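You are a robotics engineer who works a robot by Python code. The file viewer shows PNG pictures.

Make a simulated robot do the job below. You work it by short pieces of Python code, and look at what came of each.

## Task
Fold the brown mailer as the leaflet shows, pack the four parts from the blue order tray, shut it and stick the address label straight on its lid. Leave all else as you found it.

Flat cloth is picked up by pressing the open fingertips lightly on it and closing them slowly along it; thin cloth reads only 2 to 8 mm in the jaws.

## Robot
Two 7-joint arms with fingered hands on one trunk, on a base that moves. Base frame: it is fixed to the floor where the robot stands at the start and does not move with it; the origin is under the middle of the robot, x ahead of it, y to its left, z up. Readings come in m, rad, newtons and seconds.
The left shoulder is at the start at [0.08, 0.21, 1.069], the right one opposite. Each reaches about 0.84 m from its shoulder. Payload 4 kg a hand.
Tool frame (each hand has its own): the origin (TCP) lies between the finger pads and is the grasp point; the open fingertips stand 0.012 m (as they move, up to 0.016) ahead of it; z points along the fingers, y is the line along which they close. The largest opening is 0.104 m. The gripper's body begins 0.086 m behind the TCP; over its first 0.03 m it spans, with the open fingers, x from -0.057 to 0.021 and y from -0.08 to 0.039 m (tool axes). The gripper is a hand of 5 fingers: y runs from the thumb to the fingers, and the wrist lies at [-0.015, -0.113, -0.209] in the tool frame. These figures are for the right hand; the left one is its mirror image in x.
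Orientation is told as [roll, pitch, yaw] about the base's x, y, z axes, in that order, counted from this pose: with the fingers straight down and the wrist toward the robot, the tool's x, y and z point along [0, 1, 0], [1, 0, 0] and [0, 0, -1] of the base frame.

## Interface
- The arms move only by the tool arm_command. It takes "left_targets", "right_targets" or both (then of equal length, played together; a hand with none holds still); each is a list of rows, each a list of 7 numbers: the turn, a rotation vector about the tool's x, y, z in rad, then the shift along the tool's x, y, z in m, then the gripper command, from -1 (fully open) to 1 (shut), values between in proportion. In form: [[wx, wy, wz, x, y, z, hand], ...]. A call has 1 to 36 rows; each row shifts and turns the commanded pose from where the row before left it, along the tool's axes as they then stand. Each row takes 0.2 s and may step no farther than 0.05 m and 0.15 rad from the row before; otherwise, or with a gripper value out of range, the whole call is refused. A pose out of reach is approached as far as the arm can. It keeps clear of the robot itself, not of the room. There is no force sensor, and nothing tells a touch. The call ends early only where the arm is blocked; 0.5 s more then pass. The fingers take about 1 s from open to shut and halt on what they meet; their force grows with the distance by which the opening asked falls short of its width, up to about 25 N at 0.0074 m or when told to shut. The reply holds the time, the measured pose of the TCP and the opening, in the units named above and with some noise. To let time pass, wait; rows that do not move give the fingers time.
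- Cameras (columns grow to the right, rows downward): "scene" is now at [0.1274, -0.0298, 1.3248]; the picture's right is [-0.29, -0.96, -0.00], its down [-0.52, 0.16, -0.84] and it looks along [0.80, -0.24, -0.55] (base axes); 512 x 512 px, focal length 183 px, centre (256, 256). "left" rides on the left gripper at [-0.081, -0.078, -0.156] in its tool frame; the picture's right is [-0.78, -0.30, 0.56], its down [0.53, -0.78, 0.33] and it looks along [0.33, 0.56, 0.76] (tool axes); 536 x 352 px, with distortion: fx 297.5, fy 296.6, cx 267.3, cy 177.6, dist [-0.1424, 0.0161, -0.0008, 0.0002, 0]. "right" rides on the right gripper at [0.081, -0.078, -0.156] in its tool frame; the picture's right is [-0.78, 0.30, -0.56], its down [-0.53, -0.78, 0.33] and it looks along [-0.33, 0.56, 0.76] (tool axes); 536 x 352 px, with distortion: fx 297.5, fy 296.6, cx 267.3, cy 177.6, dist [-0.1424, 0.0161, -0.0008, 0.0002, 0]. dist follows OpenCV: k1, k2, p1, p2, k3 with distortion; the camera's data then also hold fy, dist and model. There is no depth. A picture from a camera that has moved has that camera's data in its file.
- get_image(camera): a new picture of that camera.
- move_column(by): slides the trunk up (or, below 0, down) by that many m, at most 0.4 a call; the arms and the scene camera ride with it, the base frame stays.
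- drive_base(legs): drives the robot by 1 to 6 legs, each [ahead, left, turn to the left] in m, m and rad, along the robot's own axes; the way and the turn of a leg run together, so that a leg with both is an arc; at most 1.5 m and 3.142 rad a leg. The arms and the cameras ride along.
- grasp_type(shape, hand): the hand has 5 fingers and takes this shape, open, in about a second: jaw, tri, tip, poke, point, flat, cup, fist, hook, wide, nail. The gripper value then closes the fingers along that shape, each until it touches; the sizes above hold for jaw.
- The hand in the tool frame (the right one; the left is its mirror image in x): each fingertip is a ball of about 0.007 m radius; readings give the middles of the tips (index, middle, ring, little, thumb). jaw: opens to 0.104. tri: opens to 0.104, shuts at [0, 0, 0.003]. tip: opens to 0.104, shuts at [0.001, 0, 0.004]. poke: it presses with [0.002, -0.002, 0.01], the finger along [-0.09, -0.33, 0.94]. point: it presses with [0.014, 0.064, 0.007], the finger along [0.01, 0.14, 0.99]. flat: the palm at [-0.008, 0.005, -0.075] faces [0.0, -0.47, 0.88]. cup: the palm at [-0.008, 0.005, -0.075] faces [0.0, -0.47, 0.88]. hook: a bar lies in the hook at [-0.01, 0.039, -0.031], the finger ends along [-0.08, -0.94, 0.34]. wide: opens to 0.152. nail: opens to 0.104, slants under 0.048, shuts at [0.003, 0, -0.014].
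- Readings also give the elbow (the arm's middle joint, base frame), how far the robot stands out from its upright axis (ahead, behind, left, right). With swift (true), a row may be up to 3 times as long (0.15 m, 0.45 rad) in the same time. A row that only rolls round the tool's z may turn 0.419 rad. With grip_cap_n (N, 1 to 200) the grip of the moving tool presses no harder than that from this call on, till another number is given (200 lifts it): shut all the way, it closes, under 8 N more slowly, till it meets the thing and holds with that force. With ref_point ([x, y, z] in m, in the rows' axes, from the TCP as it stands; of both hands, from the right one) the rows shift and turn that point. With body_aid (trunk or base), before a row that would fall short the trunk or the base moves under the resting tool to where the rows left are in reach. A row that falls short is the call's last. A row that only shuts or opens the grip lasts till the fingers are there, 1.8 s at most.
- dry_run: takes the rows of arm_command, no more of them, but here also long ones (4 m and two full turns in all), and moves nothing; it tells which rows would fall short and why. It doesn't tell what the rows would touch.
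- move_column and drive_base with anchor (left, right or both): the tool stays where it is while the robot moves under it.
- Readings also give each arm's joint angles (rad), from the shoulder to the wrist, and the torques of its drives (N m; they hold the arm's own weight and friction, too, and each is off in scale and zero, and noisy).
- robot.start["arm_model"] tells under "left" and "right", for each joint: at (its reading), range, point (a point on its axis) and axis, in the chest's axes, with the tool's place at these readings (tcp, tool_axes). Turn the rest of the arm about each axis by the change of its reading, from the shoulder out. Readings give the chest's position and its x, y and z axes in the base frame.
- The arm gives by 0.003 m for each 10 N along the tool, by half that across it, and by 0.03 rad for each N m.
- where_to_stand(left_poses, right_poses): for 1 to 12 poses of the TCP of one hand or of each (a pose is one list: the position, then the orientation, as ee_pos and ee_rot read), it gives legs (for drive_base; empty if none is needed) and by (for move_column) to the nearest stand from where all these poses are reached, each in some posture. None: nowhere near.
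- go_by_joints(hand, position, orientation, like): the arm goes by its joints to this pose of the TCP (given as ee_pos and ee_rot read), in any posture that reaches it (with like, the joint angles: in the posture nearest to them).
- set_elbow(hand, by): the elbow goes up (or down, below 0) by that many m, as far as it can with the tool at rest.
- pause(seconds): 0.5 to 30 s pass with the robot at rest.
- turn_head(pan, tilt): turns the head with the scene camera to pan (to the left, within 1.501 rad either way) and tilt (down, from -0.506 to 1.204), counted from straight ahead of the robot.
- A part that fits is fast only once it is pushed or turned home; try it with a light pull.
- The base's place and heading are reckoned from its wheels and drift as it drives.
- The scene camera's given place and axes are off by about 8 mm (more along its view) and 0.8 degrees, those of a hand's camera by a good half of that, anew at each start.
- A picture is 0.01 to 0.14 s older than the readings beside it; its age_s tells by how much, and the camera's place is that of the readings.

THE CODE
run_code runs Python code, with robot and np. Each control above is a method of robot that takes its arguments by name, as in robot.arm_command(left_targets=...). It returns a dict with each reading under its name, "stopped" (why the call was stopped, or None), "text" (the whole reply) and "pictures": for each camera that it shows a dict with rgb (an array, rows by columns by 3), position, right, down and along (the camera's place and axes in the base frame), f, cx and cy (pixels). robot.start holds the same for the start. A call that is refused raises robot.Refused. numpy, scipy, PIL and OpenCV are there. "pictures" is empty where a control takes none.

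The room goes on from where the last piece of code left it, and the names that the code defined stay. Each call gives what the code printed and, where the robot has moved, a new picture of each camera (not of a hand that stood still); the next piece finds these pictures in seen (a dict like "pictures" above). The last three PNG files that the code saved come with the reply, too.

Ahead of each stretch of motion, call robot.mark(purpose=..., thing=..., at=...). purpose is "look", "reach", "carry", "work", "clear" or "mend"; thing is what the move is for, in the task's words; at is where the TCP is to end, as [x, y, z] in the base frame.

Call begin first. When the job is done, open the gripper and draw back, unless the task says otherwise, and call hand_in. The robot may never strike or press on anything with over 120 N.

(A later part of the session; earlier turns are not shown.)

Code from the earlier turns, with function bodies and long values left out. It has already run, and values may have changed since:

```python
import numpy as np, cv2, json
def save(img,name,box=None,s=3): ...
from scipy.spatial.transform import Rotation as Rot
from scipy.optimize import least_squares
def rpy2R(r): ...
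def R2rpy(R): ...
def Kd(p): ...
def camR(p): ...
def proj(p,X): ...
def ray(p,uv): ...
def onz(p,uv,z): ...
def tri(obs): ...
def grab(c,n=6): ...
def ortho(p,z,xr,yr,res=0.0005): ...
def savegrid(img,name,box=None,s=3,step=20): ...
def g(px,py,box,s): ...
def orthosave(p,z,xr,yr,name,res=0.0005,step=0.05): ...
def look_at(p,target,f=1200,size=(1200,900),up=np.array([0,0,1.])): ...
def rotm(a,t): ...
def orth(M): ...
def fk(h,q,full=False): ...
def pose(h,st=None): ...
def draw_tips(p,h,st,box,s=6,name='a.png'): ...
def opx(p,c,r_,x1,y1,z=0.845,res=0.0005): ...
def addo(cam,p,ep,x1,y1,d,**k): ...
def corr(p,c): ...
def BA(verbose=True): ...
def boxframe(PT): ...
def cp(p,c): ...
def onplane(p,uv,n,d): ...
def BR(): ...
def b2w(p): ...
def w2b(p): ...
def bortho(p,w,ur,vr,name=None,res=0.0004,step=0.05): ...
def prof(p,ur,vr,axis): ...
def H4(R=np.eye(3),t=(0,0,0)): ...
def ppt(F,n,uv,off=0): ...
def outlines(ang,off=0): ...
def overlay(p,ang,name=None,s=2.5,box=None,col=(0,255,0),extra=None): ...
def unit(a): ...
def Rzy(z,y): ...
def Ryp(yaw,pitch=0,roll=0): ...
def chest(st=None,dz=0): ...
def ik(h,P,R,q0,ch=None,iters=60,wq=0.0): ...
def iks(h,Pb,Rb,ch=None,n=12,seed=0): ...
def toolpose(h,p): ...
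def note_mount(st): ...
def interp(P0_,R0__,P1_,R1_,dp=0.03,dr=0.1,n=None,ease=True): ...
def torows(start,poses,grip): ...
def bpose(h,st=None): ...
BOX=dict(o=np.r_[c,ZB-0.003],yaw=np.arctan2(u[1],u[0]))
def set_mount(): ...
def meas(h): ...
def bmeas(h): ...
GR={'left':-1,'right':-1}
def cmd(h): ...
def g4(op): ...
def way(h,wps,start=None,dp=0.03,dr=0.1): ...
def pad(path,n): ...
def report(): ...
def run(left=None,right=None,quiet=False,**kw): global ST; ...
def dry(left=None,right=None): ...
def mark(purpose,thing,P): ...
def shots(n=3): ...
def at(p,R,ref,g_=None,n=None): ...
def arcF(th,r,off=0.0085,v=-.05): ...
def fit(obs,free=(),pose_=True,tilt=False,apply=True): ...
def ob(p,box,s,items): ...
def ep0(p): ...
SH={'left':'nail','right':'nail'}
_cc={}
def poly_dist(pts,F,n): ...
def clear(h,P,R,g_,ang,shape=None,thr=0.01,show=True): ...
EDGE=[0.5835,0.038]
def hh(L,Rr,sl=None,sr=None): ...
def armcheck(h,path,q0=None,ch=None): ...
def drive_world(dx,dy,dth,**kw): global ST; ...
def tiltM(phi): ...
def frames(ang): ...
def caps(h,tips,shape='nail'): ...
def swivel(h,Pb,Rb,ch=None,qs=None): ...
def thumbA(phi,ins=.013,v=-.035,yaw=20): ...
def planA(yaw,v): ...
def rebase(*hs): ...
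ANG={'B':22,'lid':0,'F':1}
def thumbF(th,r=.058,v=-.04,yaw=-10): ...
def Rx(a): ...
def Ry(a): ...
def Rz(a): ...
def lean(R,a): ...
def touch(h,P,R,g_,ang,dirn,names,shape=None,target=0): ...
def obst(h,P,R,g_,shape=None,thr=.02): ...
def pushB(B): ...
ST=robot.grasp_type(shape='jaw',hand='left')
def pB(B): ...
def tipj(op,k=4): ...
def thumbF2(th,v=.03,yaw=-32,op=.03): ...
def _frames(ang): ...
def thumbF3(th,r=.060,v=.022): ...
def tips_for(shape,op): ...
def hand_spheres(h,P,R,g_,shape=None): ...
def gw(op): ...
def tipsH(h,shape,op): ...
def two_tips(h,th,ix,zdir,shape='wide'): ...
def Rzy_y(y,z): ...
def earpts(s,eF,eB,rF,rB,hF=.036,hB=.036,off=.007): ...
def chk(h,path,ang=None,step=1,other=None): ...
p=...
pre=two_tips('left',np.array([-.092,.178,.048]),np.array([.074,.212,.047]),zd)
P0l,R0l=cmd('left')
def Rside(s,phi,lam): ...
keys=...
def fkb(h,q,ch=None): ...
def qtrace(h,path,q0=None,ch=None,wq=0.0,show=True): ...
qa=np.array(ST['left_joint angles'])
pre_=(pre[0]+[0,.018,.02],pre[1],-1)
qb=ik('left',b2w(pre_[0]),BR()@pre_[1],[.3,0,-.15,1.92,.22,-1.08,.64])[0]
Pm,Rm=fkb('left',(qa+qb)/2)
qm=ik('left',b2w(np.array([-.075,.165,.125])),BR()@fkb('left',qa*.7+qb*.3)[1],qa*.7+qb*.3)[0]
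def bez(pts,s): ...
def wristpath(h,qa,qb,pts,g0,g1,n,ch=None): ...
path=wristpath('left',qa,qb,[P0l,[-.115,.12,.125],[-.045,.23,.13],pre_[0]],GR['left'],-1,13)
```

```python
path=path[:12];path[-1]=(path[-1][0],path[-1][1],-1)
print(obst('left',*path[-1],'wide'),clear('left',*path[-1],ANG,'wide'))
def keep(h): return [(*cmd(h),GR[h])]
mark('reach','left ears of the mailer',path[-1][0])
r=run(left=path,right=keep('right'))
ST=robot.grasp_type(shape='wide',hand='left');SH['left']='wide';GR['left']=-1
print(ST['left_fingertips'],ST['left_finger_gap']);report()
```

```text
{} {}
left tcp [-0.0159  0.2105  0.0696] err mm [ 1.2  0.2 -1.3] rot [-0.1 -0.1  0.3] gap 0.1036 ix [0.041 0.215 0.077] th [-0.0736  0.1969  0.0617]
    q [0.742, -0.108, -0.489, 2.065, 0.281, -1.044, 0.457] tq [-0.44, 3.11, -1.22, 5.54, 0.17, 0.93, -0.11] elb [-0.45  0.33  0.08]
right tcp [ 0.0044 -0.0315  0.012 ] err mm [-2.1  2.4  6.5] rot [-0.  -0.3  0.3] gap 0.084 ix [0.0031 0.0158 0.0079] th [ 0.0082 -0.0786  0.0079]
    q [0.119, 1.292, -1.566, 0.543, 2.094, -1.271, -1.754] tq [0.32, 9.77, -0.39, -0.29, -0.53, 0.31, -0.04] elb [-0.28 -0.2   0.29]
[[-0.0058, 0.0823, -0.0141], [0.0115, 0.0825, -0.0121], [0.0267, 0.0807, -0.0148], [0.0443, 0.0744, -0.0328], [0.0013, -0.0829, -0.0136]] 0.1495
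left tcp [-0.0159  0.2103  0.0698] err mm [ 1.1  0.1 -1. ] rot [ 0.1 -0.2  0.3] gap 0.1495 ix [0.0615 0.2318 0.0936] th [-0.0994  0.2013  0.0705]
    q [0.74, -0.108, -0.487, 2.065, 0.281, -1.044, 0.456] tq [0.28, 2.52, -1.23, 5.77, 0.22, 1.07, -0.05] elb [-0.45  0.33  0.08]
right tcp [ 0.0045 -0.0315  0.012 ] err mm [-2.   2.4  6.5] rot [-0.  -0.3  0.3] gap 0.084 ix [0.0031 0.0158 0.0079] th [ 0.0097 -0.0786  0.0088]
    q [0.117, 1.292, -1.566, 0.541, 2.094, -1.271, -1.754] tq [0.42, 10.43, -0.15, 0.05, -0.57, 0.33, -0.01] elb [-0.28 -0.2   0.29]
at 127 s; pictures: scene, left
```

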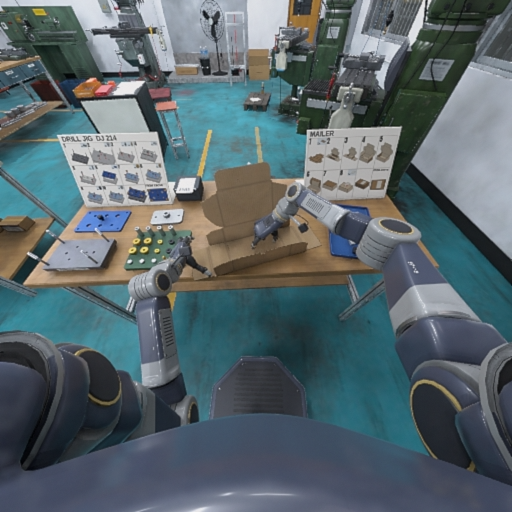

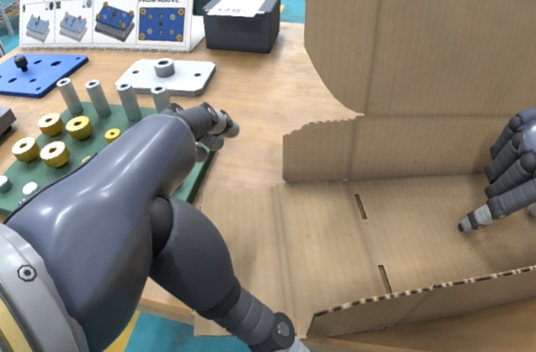

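```python
Q=shots()
tl=np.array(ST['left_fingertips']);P_,R_=bmeas('left')
edge_pts=[w2b(np.array([EDGE[0]+EDGE[1]*y,y,.85])) for y in np.arange(-.3,.1,.02)]
overlay(Q['left'],ANG,'l.png',2.5,extra=list(P_+tl@R_.T)+edge_pts)
bortho(Q['left'],.003,(-.13,.12),(0.0,.33),'o.png',res=.0003)
```

```text
at 127 s; pictures: l.png, o.png
```

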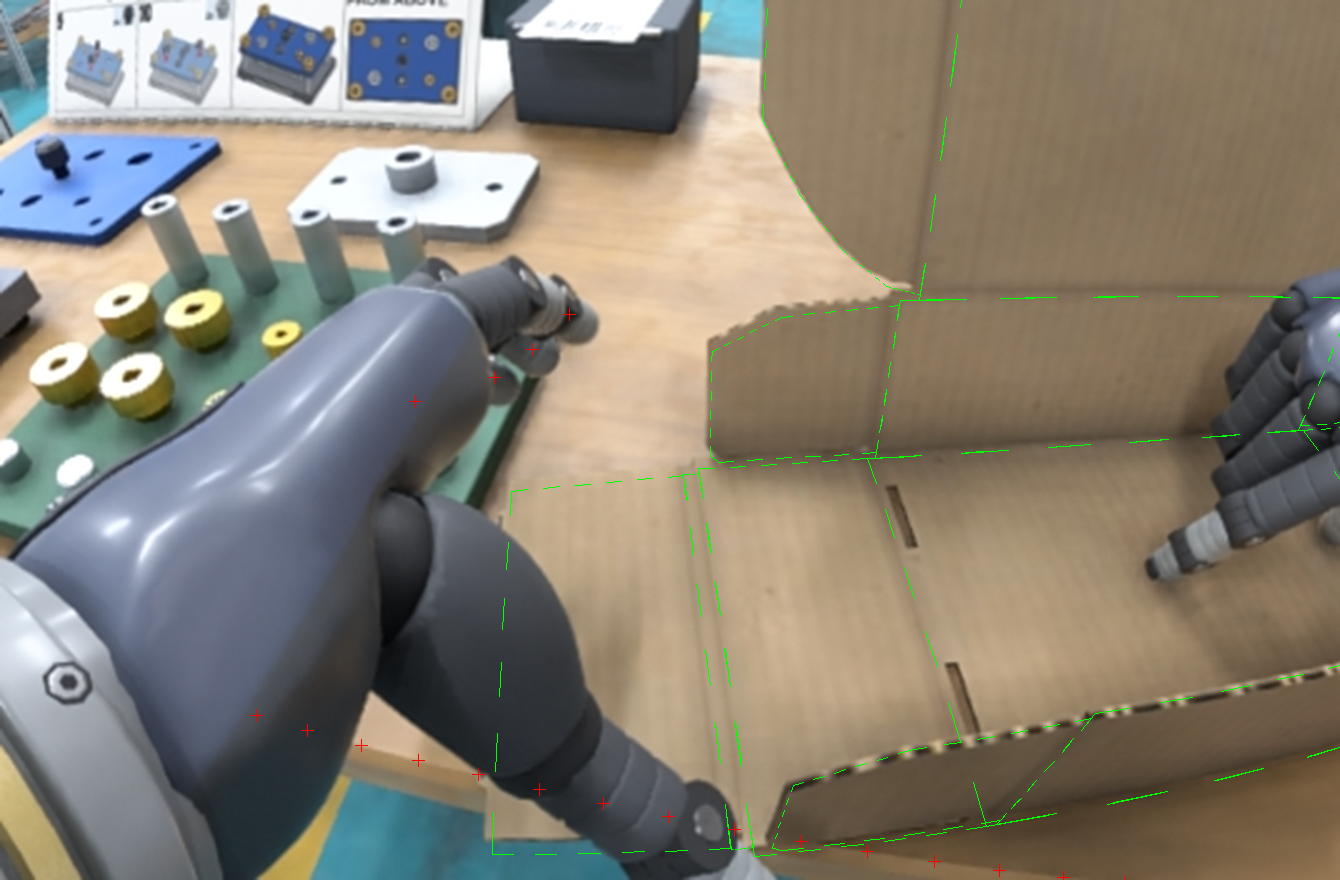

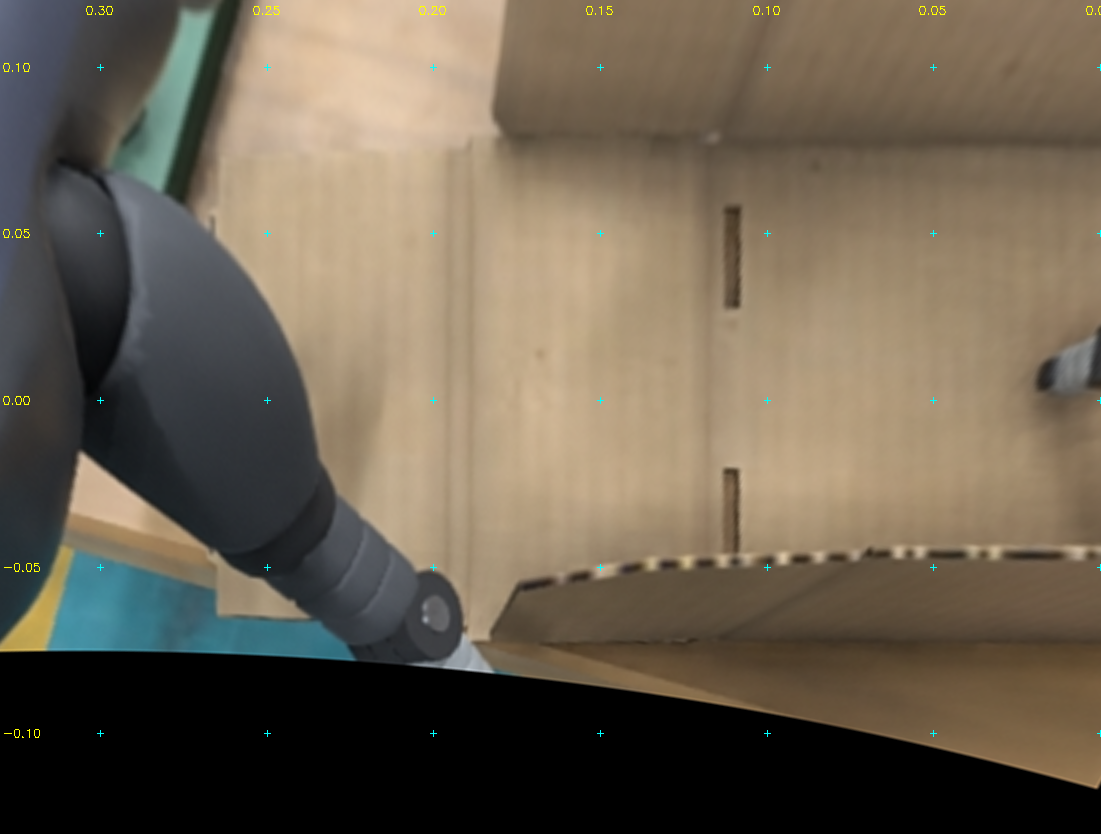

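```python
bx=(0,0,536,352)
obs=ob(Q['left'],bx,2.5,[((709,341),'eBL',(.1275,.1825)),((790,782),'eFL',(-.1275,.1825),0),((486,838),'IL',(-.0685,.263)),((510,484),'IL',(.0685,.263)),
 ((893,486),'base',(.055,.109)),((911,547),'base',(.0245,.109)),((953,663),'base',(-.0245,.109)),((1100,291),'B',((.1453,0),(.1453,.1))),((1250,678),'F',((-.146,.02),(-.146,.1)),0),((1090,714),'F',((-.146,.02),(-.146,.1)),0),
 ((1100,437),'base',((.073,0),(.073,.1))),((696,462),'SL',(.0746,.187))])
fit(obs,('B','F'));print(BOX,ANG)
WZ=[[.0,.104,.13,.152],[.003,.003,-.004,-.0135]]
rebase('left')
def earpath(h,s,peak=122):
    zd=lambda l:np.array([0,-s*np.sin(np.radians(l)),-np.cos(np.radians(l))])
    K=[];A=[]
    def add(th,ix,a,l,n): K.append((*two_tips(h,th,ix,zd(l)),n));A.append(a)
    th,ix,a=earpts(s,0,0,.058,.092,.043,.046,.012);add(th,ix,a,36,2)
    th,ix,a=earpts(s,15,0,.056,.085,.042,.044);add(th,ix+[.005,0,0],a,36,2)
    th,ix,a=earpts(s,15,0,.056,.057,.042,.042);add(th,ix+[.004,0,0],a,36,2)
    for e in(25,40,55,70,85,100,112,peak):
        r_=np.interp(e,[25,60],[.056,.053]);th,ix,a=earpts(s,e,e,r_,r_,.042,.042-(.0135*np.sin(np.radians(e)) if ANG['B']<82 else .005));add(th,ix,a,np.interp(e,[25,100],[36,40]),2 if e<30 else 1)
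    return K,A
K,A=earpath('left',1)
for k,a in zip(K,A): print(np.round(k[0],3),round(k[2],2),clear('left',*k[:3],a),obst('left',*k[:3]),hh(k[:3],(*bmeas('right'),GR['right'])))
path=way('left',K);print(len(path));dry(left=path,right=keep('right'))
```

```text
shift mm (box) [ 3.9  1.  -0. ] dyaw 0.02 tilt [0. 0.] {'B': np.float64(71.8), 'F': np.float64(92.3)} res [-0.5  1.  -0.6 -0.9  1.   1.  -0.2 -0.8 -0.7 -0.4  0.8 -0.2  0.1  0.2
 -0.8  1.7 -0.6  0.6 -0.1 -0.8]
{'o': array([ 0.69331463, -0.24880901,  0.84990399]), 'yaw': np.float64(0.2392819308007542)} {'B': np.float64(71.7920716877075), 'lid': 0, 'F': np.float64(92.31867024219576), 'dL': 0, 'tuck': 0}
[0.008 0.181 0.03 ] -1.0 {'eFL': (-7, [0, -83, -14])} {} 152
[0.018 0.177 0.029] -1.0 {'eFL': (-2, [0, -83, -14]), 'eBL': (9, [-6, 83, -13])} {} 145
[0.016 0.163 0.028] -1.0 {'eFL': (0, [0, -83, -14]), 'eBL': (4, [-6, 83, -13])} {} 146
[0.007 0.169 0.04 ] -0.49 {'eFL': (0, [0, -64, -1]), 'eBL': (-3, [-5, 60, -24])} {} 141
[0.007 0.163 0.042] -0.16 {'eFL': (0, [0, -51, 2]), 'eBL': (0, [-6, 51, 3])} {} 130
[0.006 0.154 0.043] 0.12 {'eFL': (0, [0, -41, 2]), 'eBL': (0, [-6, 41, 3])} {} 119
[0.006 0.142 0.043] 0.33 {'eFL': (0, [0, -33, 2]), 'eBL': (0, [-6, 33, 3])} {} 106
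[0.006 0.129 0.043] 0.46 {'eFL': (0, [0, -28, 2]), 'eBL': (0, [-6, 28, 3])} {} 92
[0.006 0.115 0.043] 0.5 {'eFL': (0, [0, -26, 2]), 'eBL': (0, [-6, 26, 3])} {} 78
[0.006 0.104 0.044] 0.47 {'eFL': (0, [0, -28, 2]), 'eBL': (0, [-6, 28, 3])} {} 67
[0.007 0.095 0.044] 0.39 {'eFL': (0, [0, -30, 2]), 'eBL': (0, [-6, 30, 3])} {} 59
15
every row is in reach
left
at 127 s; pictures: scene
```

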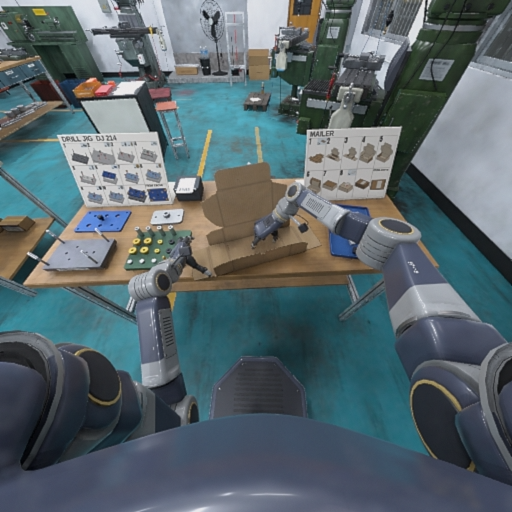

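```python
def earpath(h,s,peak=122):
    zd=lambda l:np.array([0,-s*np.sin(np.radians(l)),-np.cos(np.radians(l))])
    K=[];A=[]
    def add(th,ix,a,l,n,anchor=None):
        P_,R_,g_=two_tips(h,th,ix,zd(l))
        if anchor is not None: P_=(ix if anchor==0 else th)-R_@tipsH(h,'wide',(1-g_)*.076)[anchor]
        K.append((P_,R_,g_,n));A.append(a)
    th,ix,a=earpts(s,0,0,.058,.095,.046,.050,.013);add(th,ix,a,36,2,4)
    th,ix,a=earpts(s,17,0,.056,.086,.042,.046);add(th,ix+[.005,0,0],a,36,2,0)
    th,ix,a=earpts(s,15,0,.056,.057,.042,.042);add(th,ix+[.004,0,0],a,36,2,0)
    for e in(22,37,52,67,82,97,110,peak):
        r_=np.interp(e,[25,60],[.056,.053]);th,ix,a=earpts(s,e,e,r_,r_,.042,.042-(.0135*np.sin(np.radians(e)) if ANG['B']<82 else .005));add(th,ix,a,np.interp(e,[25,100],[36,40]),2 if e<60 else 1)
    return K,A
K,A=earpath('left',1)
for k,a in zip(K[:4],A): print(np.round(k[0],3),round(k[2],2),clear('left',*k[:3],a),obst('left',*k[:3]))
path=way('left',K);chk('left',path[:2])
mark('work','left ears of the mailer',K[2][0])
r=run(left=way('left',K[:3]),right=keep('right'))
Q=shots();overlay(Q['left'],A[2],'l.png',2);overlay(Q['scene'],A[2],'s.png',4,(150,160,350,310))
```

```text
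[-0.005  0.18   0.033] -1.0 {'eFL': (6, [0, -83, -14])} {}
[0.021 0.178 0.03 ] -1.0 {'eFL': (-3, [0, -83, -14])} {}
[0.016 0.163 0.028] -1.0 {'eFL': (0, [0, -83, -14]), 'eBL': (4, [-6, 83, -13])} {}
[0.007 0.169 0.039] -0.57 {'eFL': (0, [0, -64, -16]), 'eBL': (-5, [-5, 62, -25])} {}
0 [-0.012  0.195  0.052] -1.0 {} {} hh 173
1 [-0.005  0.18   0.033] -1.0 {'eFL': (6, [0, -83, -14])} {} hh 156
left tcp [0.0157 0.165  0.0306] err mm [-0.7  2.1  2.7] rot [-0.4  0.5 -0. ] gap 0.152 ix [0.0994 0.1746 0.042 ] th [-0.0679  0.1722  0.0473]
    q [0.67, 0.197, -0.56, 1.749, 0.428, -1.14, 0.518] tq [-1.7, 4.96, -1.83, 4.89, 0.9, 0.92, -0.16] elb [-0.36  0.37  0.08]
right tcp [ 0.0022 -0.0339  0.0116] err mm [-0.3  1.   6.2] rot [ 0.1 -0.4  0.2] gap 0.0852 ix [0.0005 0.0148 0.0076] th [ 0.0058 -0.0838  0.0092]
    q [0.119, 1.29, -1.564, 0.538, 2.098, -1.272, -1.759] tq [-0.92, 9.75, -0.29, 0.98, -0.34, 0.1, 0.04] elb [-0.29 -0.19  0.29]
at 129 s; pictures: scene, left, l.png, s.png
```

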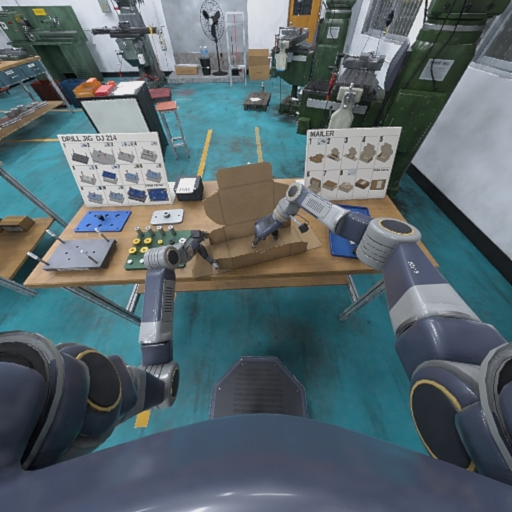

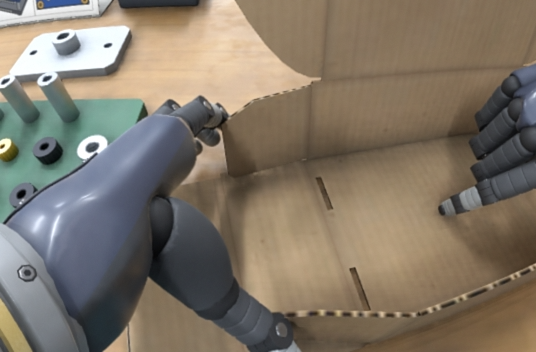

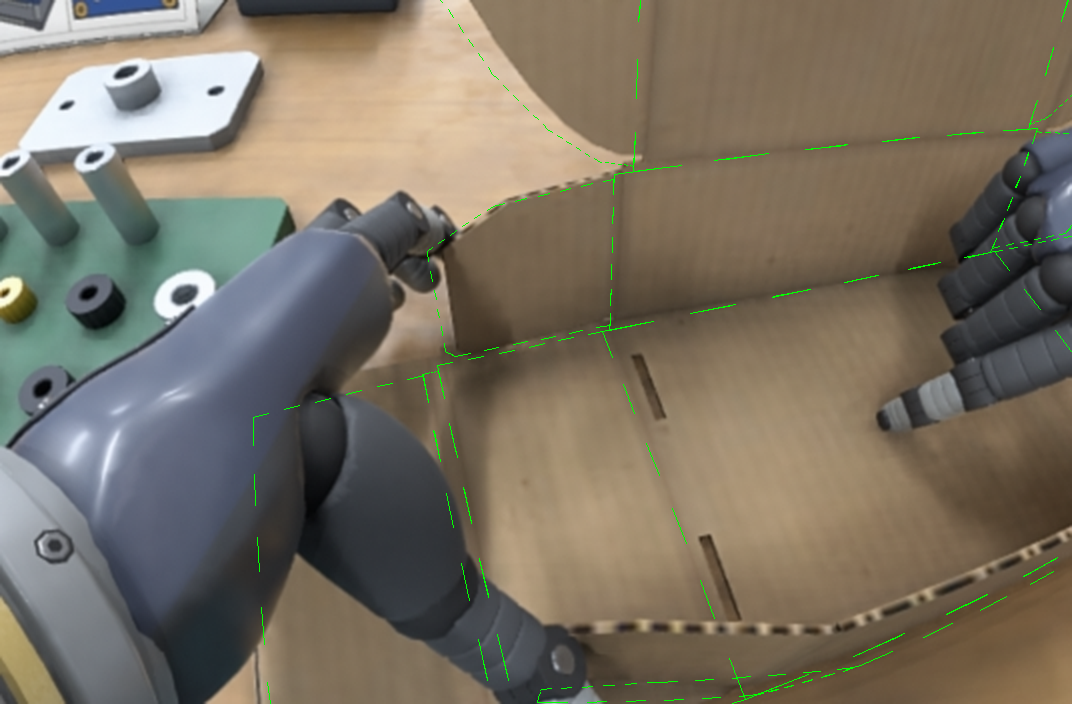

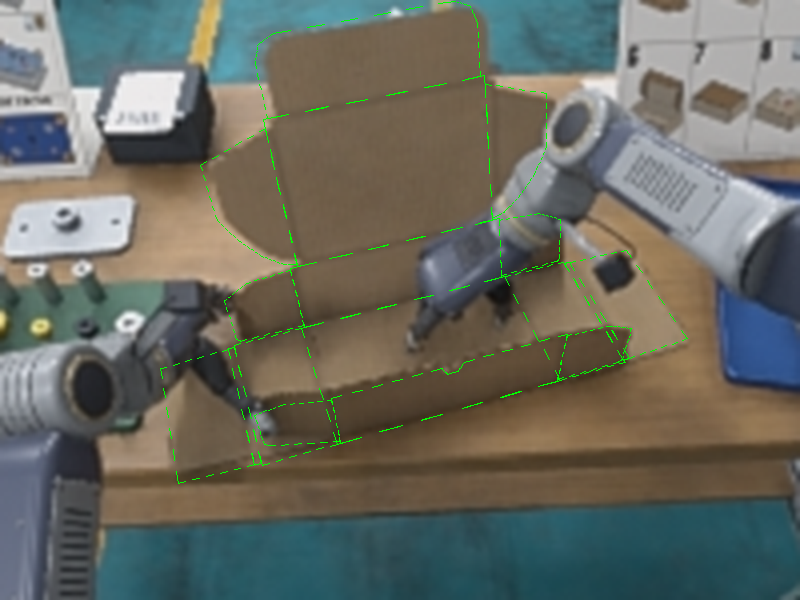

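```python
tl=np.array(ST['left_fingertips']);P_,R_=bmeas('left');print(tl,np.round(P_+tl@R_.T,4))
obs=ob(Q['left'],bx,2,[((637,354),'base',(.055,.109)),((660,418),'base',(.0245,.109)),((705,536),'base',(-.0245,.109)),((850,149),'B',((.1453,0),(.1453,.1))),((800,289),'base',((.073,0),(.073,.1))),((455,345),'eBL',(.081,.1825)),((445,238),'eBL',(.1275,.1825)),
  ((840,628),'F',(-.146,.112),0),((1070,532),'F',((-.146,.02),(-.146,.1)),0),((620,628),'eFL',((-.1435,.112),(-.1403,.157)),0)])
ANG['eFL']=15;ANG['eBL']=0
fit(obs,('B','F','eFL','eBL'));print(BOX,ANG)
P_,R_=bmeas('left');print(np.round(P_+tl@R_.T,4),ppt(frames(ANG),'eBL',(.1275,.1825)),ppt(frames(ANG),'eBL',(.11,.1825)))
overlay(Q['left'],ANG,'l.png',8,(150,70,290,190),extra=list(P_+tl@R_.T))
```

```text
[[-0.004   0.0833 -0.0165]
 [ 0.0107  0.0825 -0.013 ]
 [ 0.0277  0.0835 -0.0156]
 [ 0.0455  0.0775 -0.0377]
 [ 0.001  -0.0841 -0.0161]] [[ 0.0994  0.1746  0.042 ]
 [ 0.0977  0.1843  0.0305]
 [ 0.0977  0.1996  0.0225]
 [ 0.0911  0.2268  0.0301]
 [-0.0679  0.1722  0.0473]]
shift mm (box) [ 0.2 -1.9 -0. ] dyaw -2.32 tilt [0. 0.] {'B': np.float64(72.5), 'F': np.float64(96.1), 'eFL': np.float64(16.9), 'eBL': np.float64(3.4)} res [ 0.5 -0.2  0.9 -0.5  0.1 -0.  -1.4  0.9  0.9 -1.2 -1.8  1.7 -0.4 -0.4
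  0.9  0. ]
{'o': array([ 0.69391377, -0.2505964 ,  0.84990399]), 'yaw': np.float64(0.19871609091402168)} {'B': np.float64(72.4821573215449), 'lid': 0, 'F': np.float64(96.091735402417), 'dL': 0, 'tuck': 0, 'eFL': np.float64(16.931823271672563), 'eBL': np.float64(3.3719287761924117)}
[[ 0.0921  0.1804  0.042 ]
 [ 0.0899  0.19    0.0305]
 [ 0.0893  0.2052  0.0225]
 [ 0.0816  0.2321  0.0301]
 [-0.0751  0.1712  0.0473]] [0.08656873 0.18237795 0.05319481] [0.08130119 0.18237795 0.03650641]
at 129 s; pictures: l.png
```

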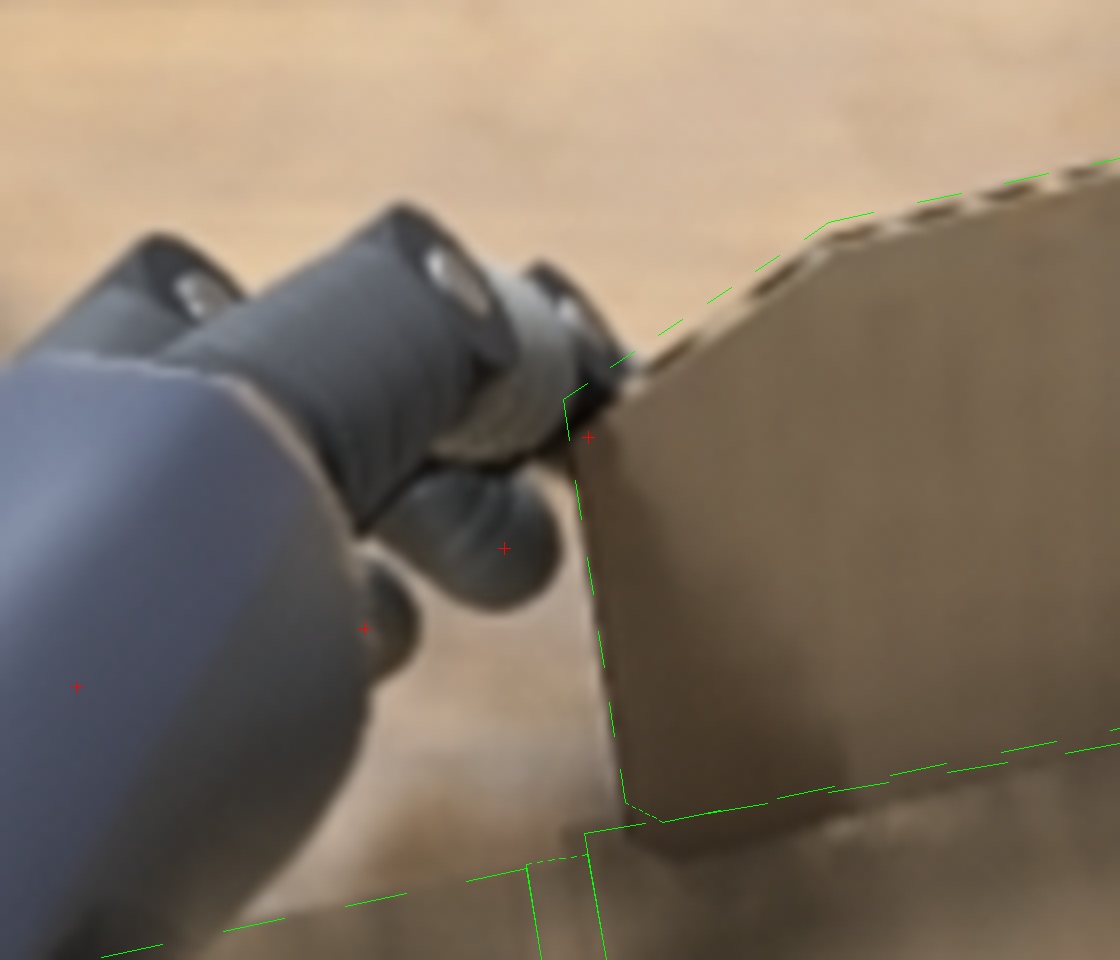

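```python
ANG.update(F=93,B=73,eFL=0,eBL=0)
Pr_,Rr_=cmd('right');Pr_=Pr_+[0,0,-.0015];hold=[(Pr_,Rr_,GR['right'])]
zd=lambda l,s=1:np.array([0,-s*np.sin(np.radians(l)),-np.cos(np.radians(l))])
K=[]
P_,R_,g_=two_tips('left',np.array([-.066,.171,.042]),np.array([.099,.177,.036]),zd(36));P_=np.array([.099,.177,.036])-R_@np.array([-.005,.083,-.015]);K.append((P_,R_,-1,1))
for e,rF,rB,n in[(22,.057,.062,3),(42,.056,.060,2),(60,.055,.057,2)]:
    th,ix,a=earpts(1,e,e,rF,rB,.041,.038-.009*np.sin(np.radians(e)));K.append((*two_tips('left',th,ix,zd(37)),n));print(np.round(th,3),np.round(ix,3),clear('left',*K[-1][:3],a))
mark('work','left ears of the mailer',K[-1][0])
r=run(left=way('left',K),right=hold)
tl=np.array(ST['left_fingertips']);print(tl)
Q=shots();overlay(Q['left'],a,'l.png',2);overlay(Q['scene'],a,'s.png',4,(150,160,350,310))
```

```text
[-0.059  0.168  0.042] [0.07  0.173 0.039] {'eFL': (0, [0, -64, -1]), 'eBL': (-2, [-6, 63, -14])}
[-0.041  0.159  0.041] [0.052 0.162 0.042] {'eFL': (0, [0, -47, 2]), 'eBL': (0, [-6, 47, 3])}
[-0.029  0.147  0.04 ] [0.04  0.148 0.044] {'eFL': (0, [0, -34, 2]), 'eBL': (0, [-6, 34, 3])}
left tcp [0.0043 0.1536 0.0437] err mm [-0.9  2.3  1.7] rot [-0.4  0.1 -0. ] gap 0.1437 ix [0.0797 0.1621 0.0555] th [-0.0734  0.1538  0.0502]
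    q [0.642, 0.155, -0.569, 1.803, 0.377, -1.087, 0.552] tq [-1.18, 4.43, -1.6, 5.27, 0.78, 1.28, -0.02] elb [-0.39  0.35  0.08]
right tcp [ 0.0034 -0.0318  0.0115] err mm [-0.3  1.1  7.5] rot [ 0.1 -0.4  0.2] gap 0.0847 ix [-0.0002  0.0168  0.0075] th [ 0.0091 -0.0815  0.0091]
    q [0.117, 1.29, -1.562, 0.536, 2.096, -1.271, -1.761] tq [-1.16, 8.46, -0.44, 0.35, -0.38, -0.01, -0.05] elb [-0.28 -0.2   0.29]
[[-0.0056  0.076  -0.0099]
 [ 0.0112  0.0769 -0.0081]
 [ 0.0265  0.0739 -0.0091]
 [ 0.0433  0.0708 -0.0287]
 [ 0.0016 -0.0773 -0.01  ]]
at 131 s; pictures: scene, left, l.png, s.png
```

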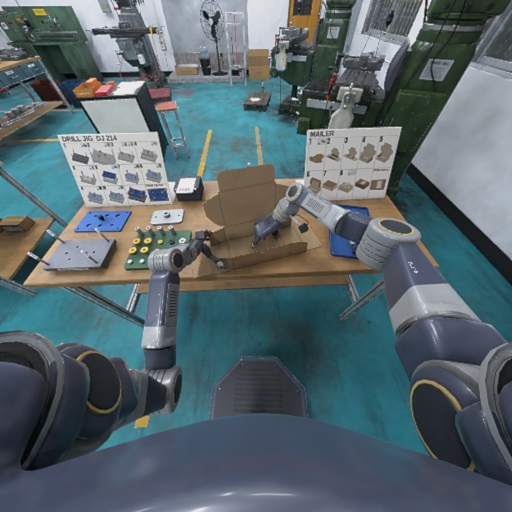

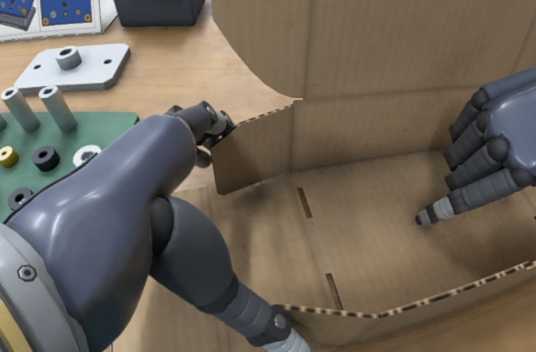

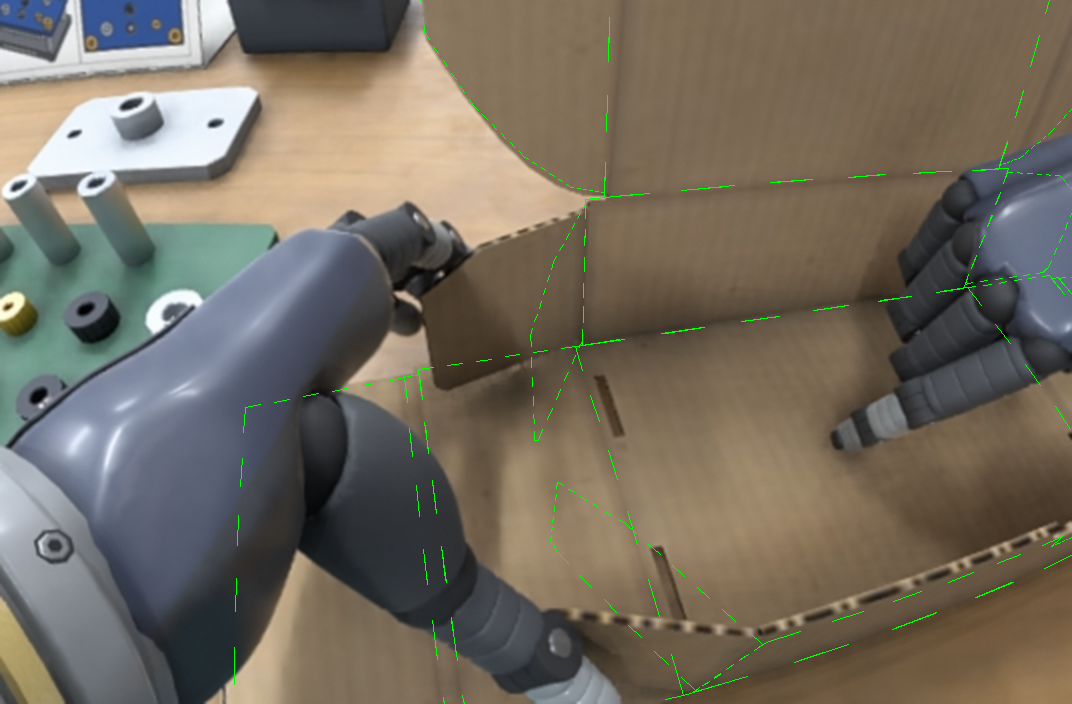

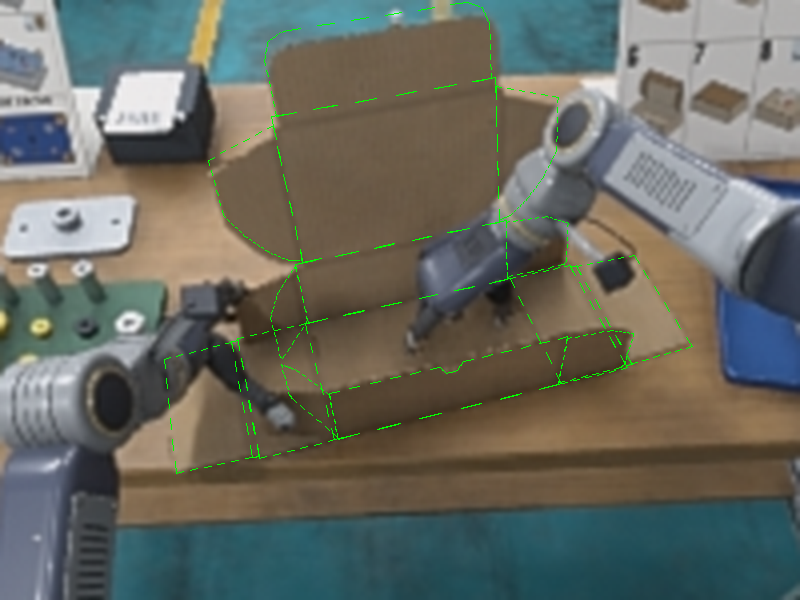

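```python
print(r['text'][:700])
ST=robot.pause(seconds=1.0);report();print(ST['left_fingertips'])
```

```text
time: 130.9
left_ee_pos: [0.6682, -0.0998, 0.893]
left_ee_rot: [-0.655, -0.006, 0.291]
left_finger_gap: 0.1437
left_shape: wide
left_fingertips: [[-0.0056, 0.076, -0.0099], [0.0112, 0.0769, -0.0081], [0.0265, 0.0739, -0.0091], [0.0433, 0.0708, -0.0287], [0.0016, -0.0773, -0.01]]
left_joint angles: [0.642, 0.155, -0.569, 1.803, 0.377, -1.087, 0.552]
left_joint torques: [-1.18, 4.43, -1.6, 5.27, 0.78, 1.28, -0.02]
left_elbow: [0.2466, 0.017, 0.9275]
right_ee_pos: [0.7041, -0.2825, 0.8625]
right_ee_rot: [-0.113, -0.001, 1.867]
right_finger_gap: 0.0847
right_shape: nail
right_fingertips: [[-0.0006, 0.0487, 0.0042], [-0.009, -0.0035, -0.0488], [-0.0252, -0.0068, -0.0568], [-0.0354, -0.0079, -0.06
left tcp [0.0042 0.1536 0.044 ] err mm [-1.1  2.4  2. ] rot [-0.4  0.  -0.1] gap 0.1436 ix [0.0803 0.1624 0.0558] th [-0.0735  0.154   0.0504]
    q [0.644, 0.155, -0.569, 1.803, 0.38, -1.087, 0.548] tq [-1.04, 4.4, -1.61, 5.73, 0.61, 1.24, 0.02] elb [-0.39  0.35  0.07]
right tcp [ 0.0034 -0.0317  0.0115] err mm [-0.4  1.1  7.5] rot [ 0.1 -0.4  0.2] gap 0.0847 ix [-0.0003  0.0168  0.0075] th [ 0.009  -0.0815  0.0091]
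    q [0.117, 1.29, -1.562, 0.536, 2.096, -1.271, -1.759] tq [-0.65, 8.66, -0.74, 0.29, -0.52, 0.04, -0.02] elb [-0.28 -0.2   0.29]
[[-0.0054, 0.0767, -0.01], [0.0113, 0.0759, -0.0079], [0.0274, 0.0731, -0.0079], [0.0433, 0.0708, -0.0287], [0.0016, -0.0773, -0.01]]
at 132 s; pictures: scene
```

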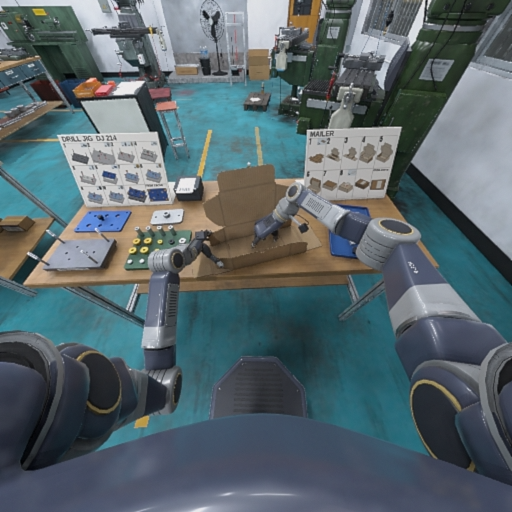

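```python
WZ=[[.0,.104,.125,.139,.152],[.003,.003,-.003,-.0095,-.0145]]
_cc.clear()
tl=np.array(ST['left_fingertips']);Pn,Rn=bmeas('left');gcur=gw(.141)
ANG.update(F=93,B=76)
K=[];A=[]
for e,rB,yw in[(24,.052,0),(38,.054,-3),(52,.054,-6),(66,.054,-9),(80,.054,-12),(94,.054,-14),(106,.054,-15)]:
    th,ix,a=earpts(1,6,e,.05,rB,.04,np.interp(e,[24,52,90],[.044,.035,.03]));R_=Rz(yw)@Rn
    K.append((ix-R_@tl[0],R_,gcur,1));A.append(a)
    print(e,np.round(ix,3),np.round(K[-1][0]+R_@tl[4],3),clear('left',*K[-1][:3],a),obst('left',*K[-1][:3]),hh(K[-1][:3],(*bmeas('right'),GR['right'])))
# then out, narrow, thumb to the front ear
K2=[];A2=[]
op=.036;t=tipsH('left','wide',op);Rb=two_tips('left',np.array([-.02,.12,.04]),np.array([.03,.12,.042]),zd(38))[1]
for e,off,eB in[(5,.016,65),(5,.007,65),(20,.007,65),(35,.007,65),(50,.007,65),(65,.007,65),(80,.007,80),(95,.007,95),(110,.007,110),(124,.007,122)]:
    th,ix,a=earpts(1,e,eB,.054,.05,.041,.03,off);R_=Rz(np.interp(e,[0,70],[35,0]))@Rb
    K2.append((th-R_@t[4],R_,gw(op),1));A2.append(a)
    print(e,np.round(th,3),np.round(K2[-1][0]+R_@t[0],3),clear('left',*K2[-1][:3],a),obst('left',*K2[-1][:3]),hh(K2[-1][:3],(*bmeas('right'),GR['right'])))
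```

```text
24 [0.072 0.163 0.047] [-0.082  0.155  0.042] {'eFL': (5, [0, -77, -11]), 'eBL': (1, [-6, 77, -10])} {} 140
38 [0.058 0.16  0.046] [-0.096  0.159  0.041] {'eBL': (0, [-6, 77, -10])} {} 139
52 [0.047 0.152 0.044] [-0.107  0.16   0.039] {'eBL': (0, [-6, 77, -10])} {} 127
66 [0.038 0.142 0.045] [-0.115  0.158  0.039] {'eBL': (0, [-6, 77, -10])} {} 115
80 [0.032 0.13  0.044] [-0.12   0.154  0.039] {'eBL': (0, [-6, 77, -10])} {} 102
94 [0.029 0.117 0.044] [-0.122  0.146  0.038] {'eBL': (0, [-6, 77, -10])} {} 88
106 [0.029 0.105 0.044] [-0.122  0.137  0.038] {'eBL': (-1, [-6, 77, -10])} {} 78
5 [-0.085  0.167  0.043] [-0.043  0.194  0.045] {'eFL': (9, [0, -25, 2])} {} 153
5 [-0.076  0.167  0.043] [-0.034  0.194  0.045] {'eFL': (0, [0, -25, 2])} {} 148
20 [-0.062  0.166  0.042] [-0.016  0.187  0.044] {'eFL': (0, [0, -25, 2])} {} 142
35 [-0.048  0.161  0.041] [-0.     0.176  0.043] {'eFL': (0, [0, -25, 2])} {} 133
50 [-0.037  0.153  0.041] [0.013 0.162 0.043] {'eFL': (0, [0, -25, 2])} {} 122
65 [-0.027  0.143  0.04 ] [0.023 0.145 0.042] {'eFL': (0, [0, -25, 2]), 'eBL': (-4, [-6, 25, 3])} {} 110
80 [-0.021  0.13   0.04 ] [0.03  0.13  0.042] {'eFL': (0, [0, -25, 2]), 'eBL': (0, [-6, 25, 3])} {} 96
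95 [-0.018  0.116  0.04 ] [0.032 0.116 0.042] {'eFL': (0, [0, -25, 2]), 'eBL': (0, [-6, 25, 3])} {} 82
110 [-0.019  0.102  0.04 ] [0.031 0.102 0.042] {'eFL': (0, [0, -25, 2]), 'eBL': (-1, [-6, 25, 3])} {} 68
124 [-0.023  0.089  0.04 ] [0.027 0.089 0.042] {'eFL': (0, [0, -37, -19]), 'eBL': (1, [-6, 25, 3])} {} 57
at 132 s; pictures: none, as the robot has not moved
```

```python
K[0]=(K[0][0],K[0][1],gcur,2)
Pe,Re=K[-1][:2]
th,ix,a=earpts(1,5,65,.054,.05,.041,.03,.02);Rq=Rz(-3)@Rb
out=[(Pe+[0,.03,.002],Re,gcur,1),(Pe+[-.003,.06,.004],Rz(4)@Re,gcur,1),(th-Rq@t[4],Rq,gw(op),4)]
path=way('left',K+out,start=(Pn,Rn,gcur))
a65=dict(ANG,eFL=5,eBL=65);chk('left',path[-6:],a65)
rebase('left');mark('work','left back ear',Pe)
r=run(left=path,right=keep('right'))
print(ST['left_fingertips'])
Q=shots();overlay(Q['left'],a65,'l.png',2);overlay(Q['scene'],a65,'s.png',4,(150,160,350,310))
```

```text
0 [-0.047  0.147  0.034] -0.86 {'eBL': (-8, [-6, 81, -14])} {} hh 106
1 [-0.05   0.177  0.036] -0.86 {} {} hh 140
2 [-0.053  0.175  0.038] -0.51 {} {} hh 133
3 [-0.057  0.173  0.04 ] -0.16 {} {} hh 131
4 [-0.061  0.172  0.042] 0.18 {} {} hh 133
5 [-0.064  0.17   0.044] 0.53 {} {} hh 135
left tcp [-0.063   0.168   0.0433] err mm [ 1.2 -2.2 -1.1] rot [ 0.4 -0.2  0.2] gap 0.0695 ix [-0.0292  0.163   0.0433] th [-0.1127  0.1628  0.0413]
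    q [0.71, -0.094, -0.504, 2.016, 0.403, -1.175, 0.361] tq [0.24, 3.03, -1.5, 5.52, 0.53, 0.84, -0.09] elb [-0.46  0.32  0.08]
right tcp [ 0.0035 -0.0319  0.0115] err mm [-0.3  1.   7.5] rot [ 0.1 -0.4  0.2] gap 0.0847 ix [-0.0002  0.0167  0.0075] th [ 0.0091 -0.0817  0.0092]
    q [0.117, 1.29, -1.564, 0.538, 2.096, -1.271, -1.758] tq [-0.4, 8.74, -0.74, 0.41, -0.6, 0.02, 0.03] elb [-0.28 -0.2   0.29]
[[-0.0058, 0.0335, 0.0039], [0.011, 0.0363, 0.0047], [0.0273, 0.0353, -0.0003], [0.0423, 0.034, -0.0125], [-0.0002, -0.0499, 0.0036]]
at 136 s; pictures: scene, left, l.png, s.png
```

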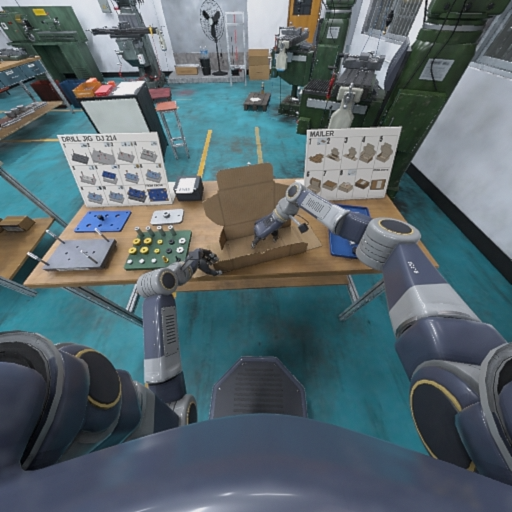

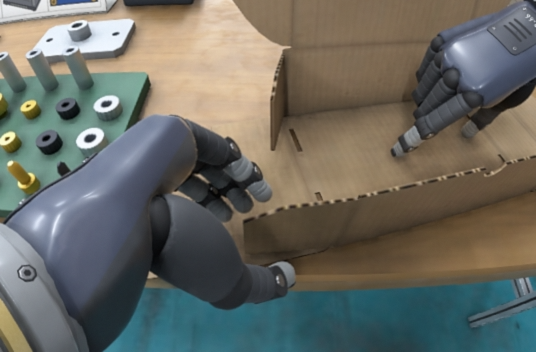

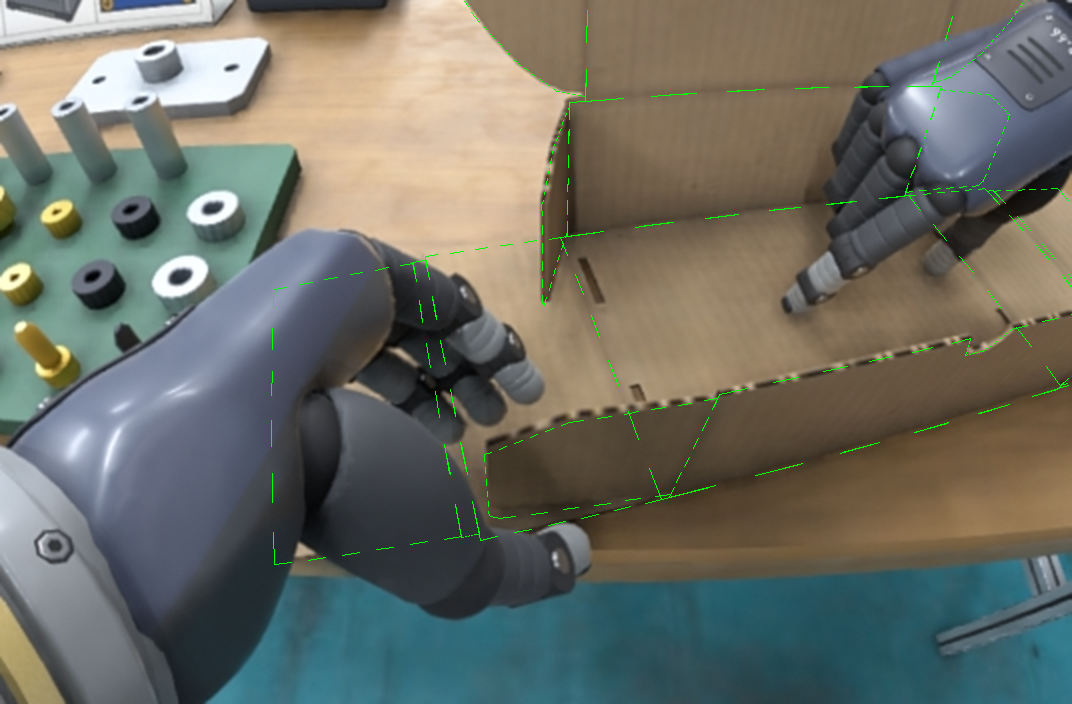

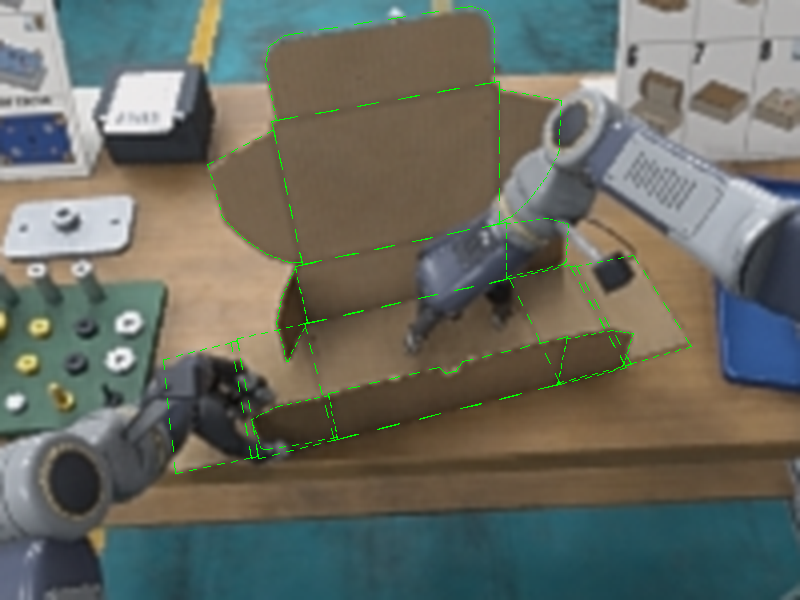

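```python
d=robot.get_image(camera='left');print({k:v for k,v in d.items() if 'finger' in k or k=='time'});print(d['text'][:300])
tl=np.array(ST['left_fingertips']);P_,R_=bmeas('left')
overlay(cp(d['pictures']['left'],'left'),None,'l.png',4,(130,100,380,330),extra=list(P_+tl@R_.T))
print(r['text'][-600:])
```

```text
{}
taken
4]]
right_joint angles: [0.117, 1.29, -1.564, 0.538, 2.096, -1.271, -1.758]
right_joint torques: [-0.4, 8.74, -0.74, 0.41, -0.6, 0.02, 0.03]
right_elbow: [0.4573, -0.5064, 1.1405]
left joints allow a turn about the tool's z of: [3.665, -2.094]
right joints allow a turn about the tool's z of: [0.873, -0.175]
trunk travel left (down, up): [-0.599, 0.241]
robot x, y, heading: [0.1234, -0.2067, -0.106]
stands out: [0.668, 0.27, 0.302, 0.325]
chest position: [0.125, -0.2073, 1.2246]
chest axes: [[0.9946, -0.1033, -0.001], [0.1033, 0.9946, 0.0], [0.001, -0.0001, 1.0]]
head pan, tilt: [-0.002, 0.949]
at 136 s; pictures: l.png
```

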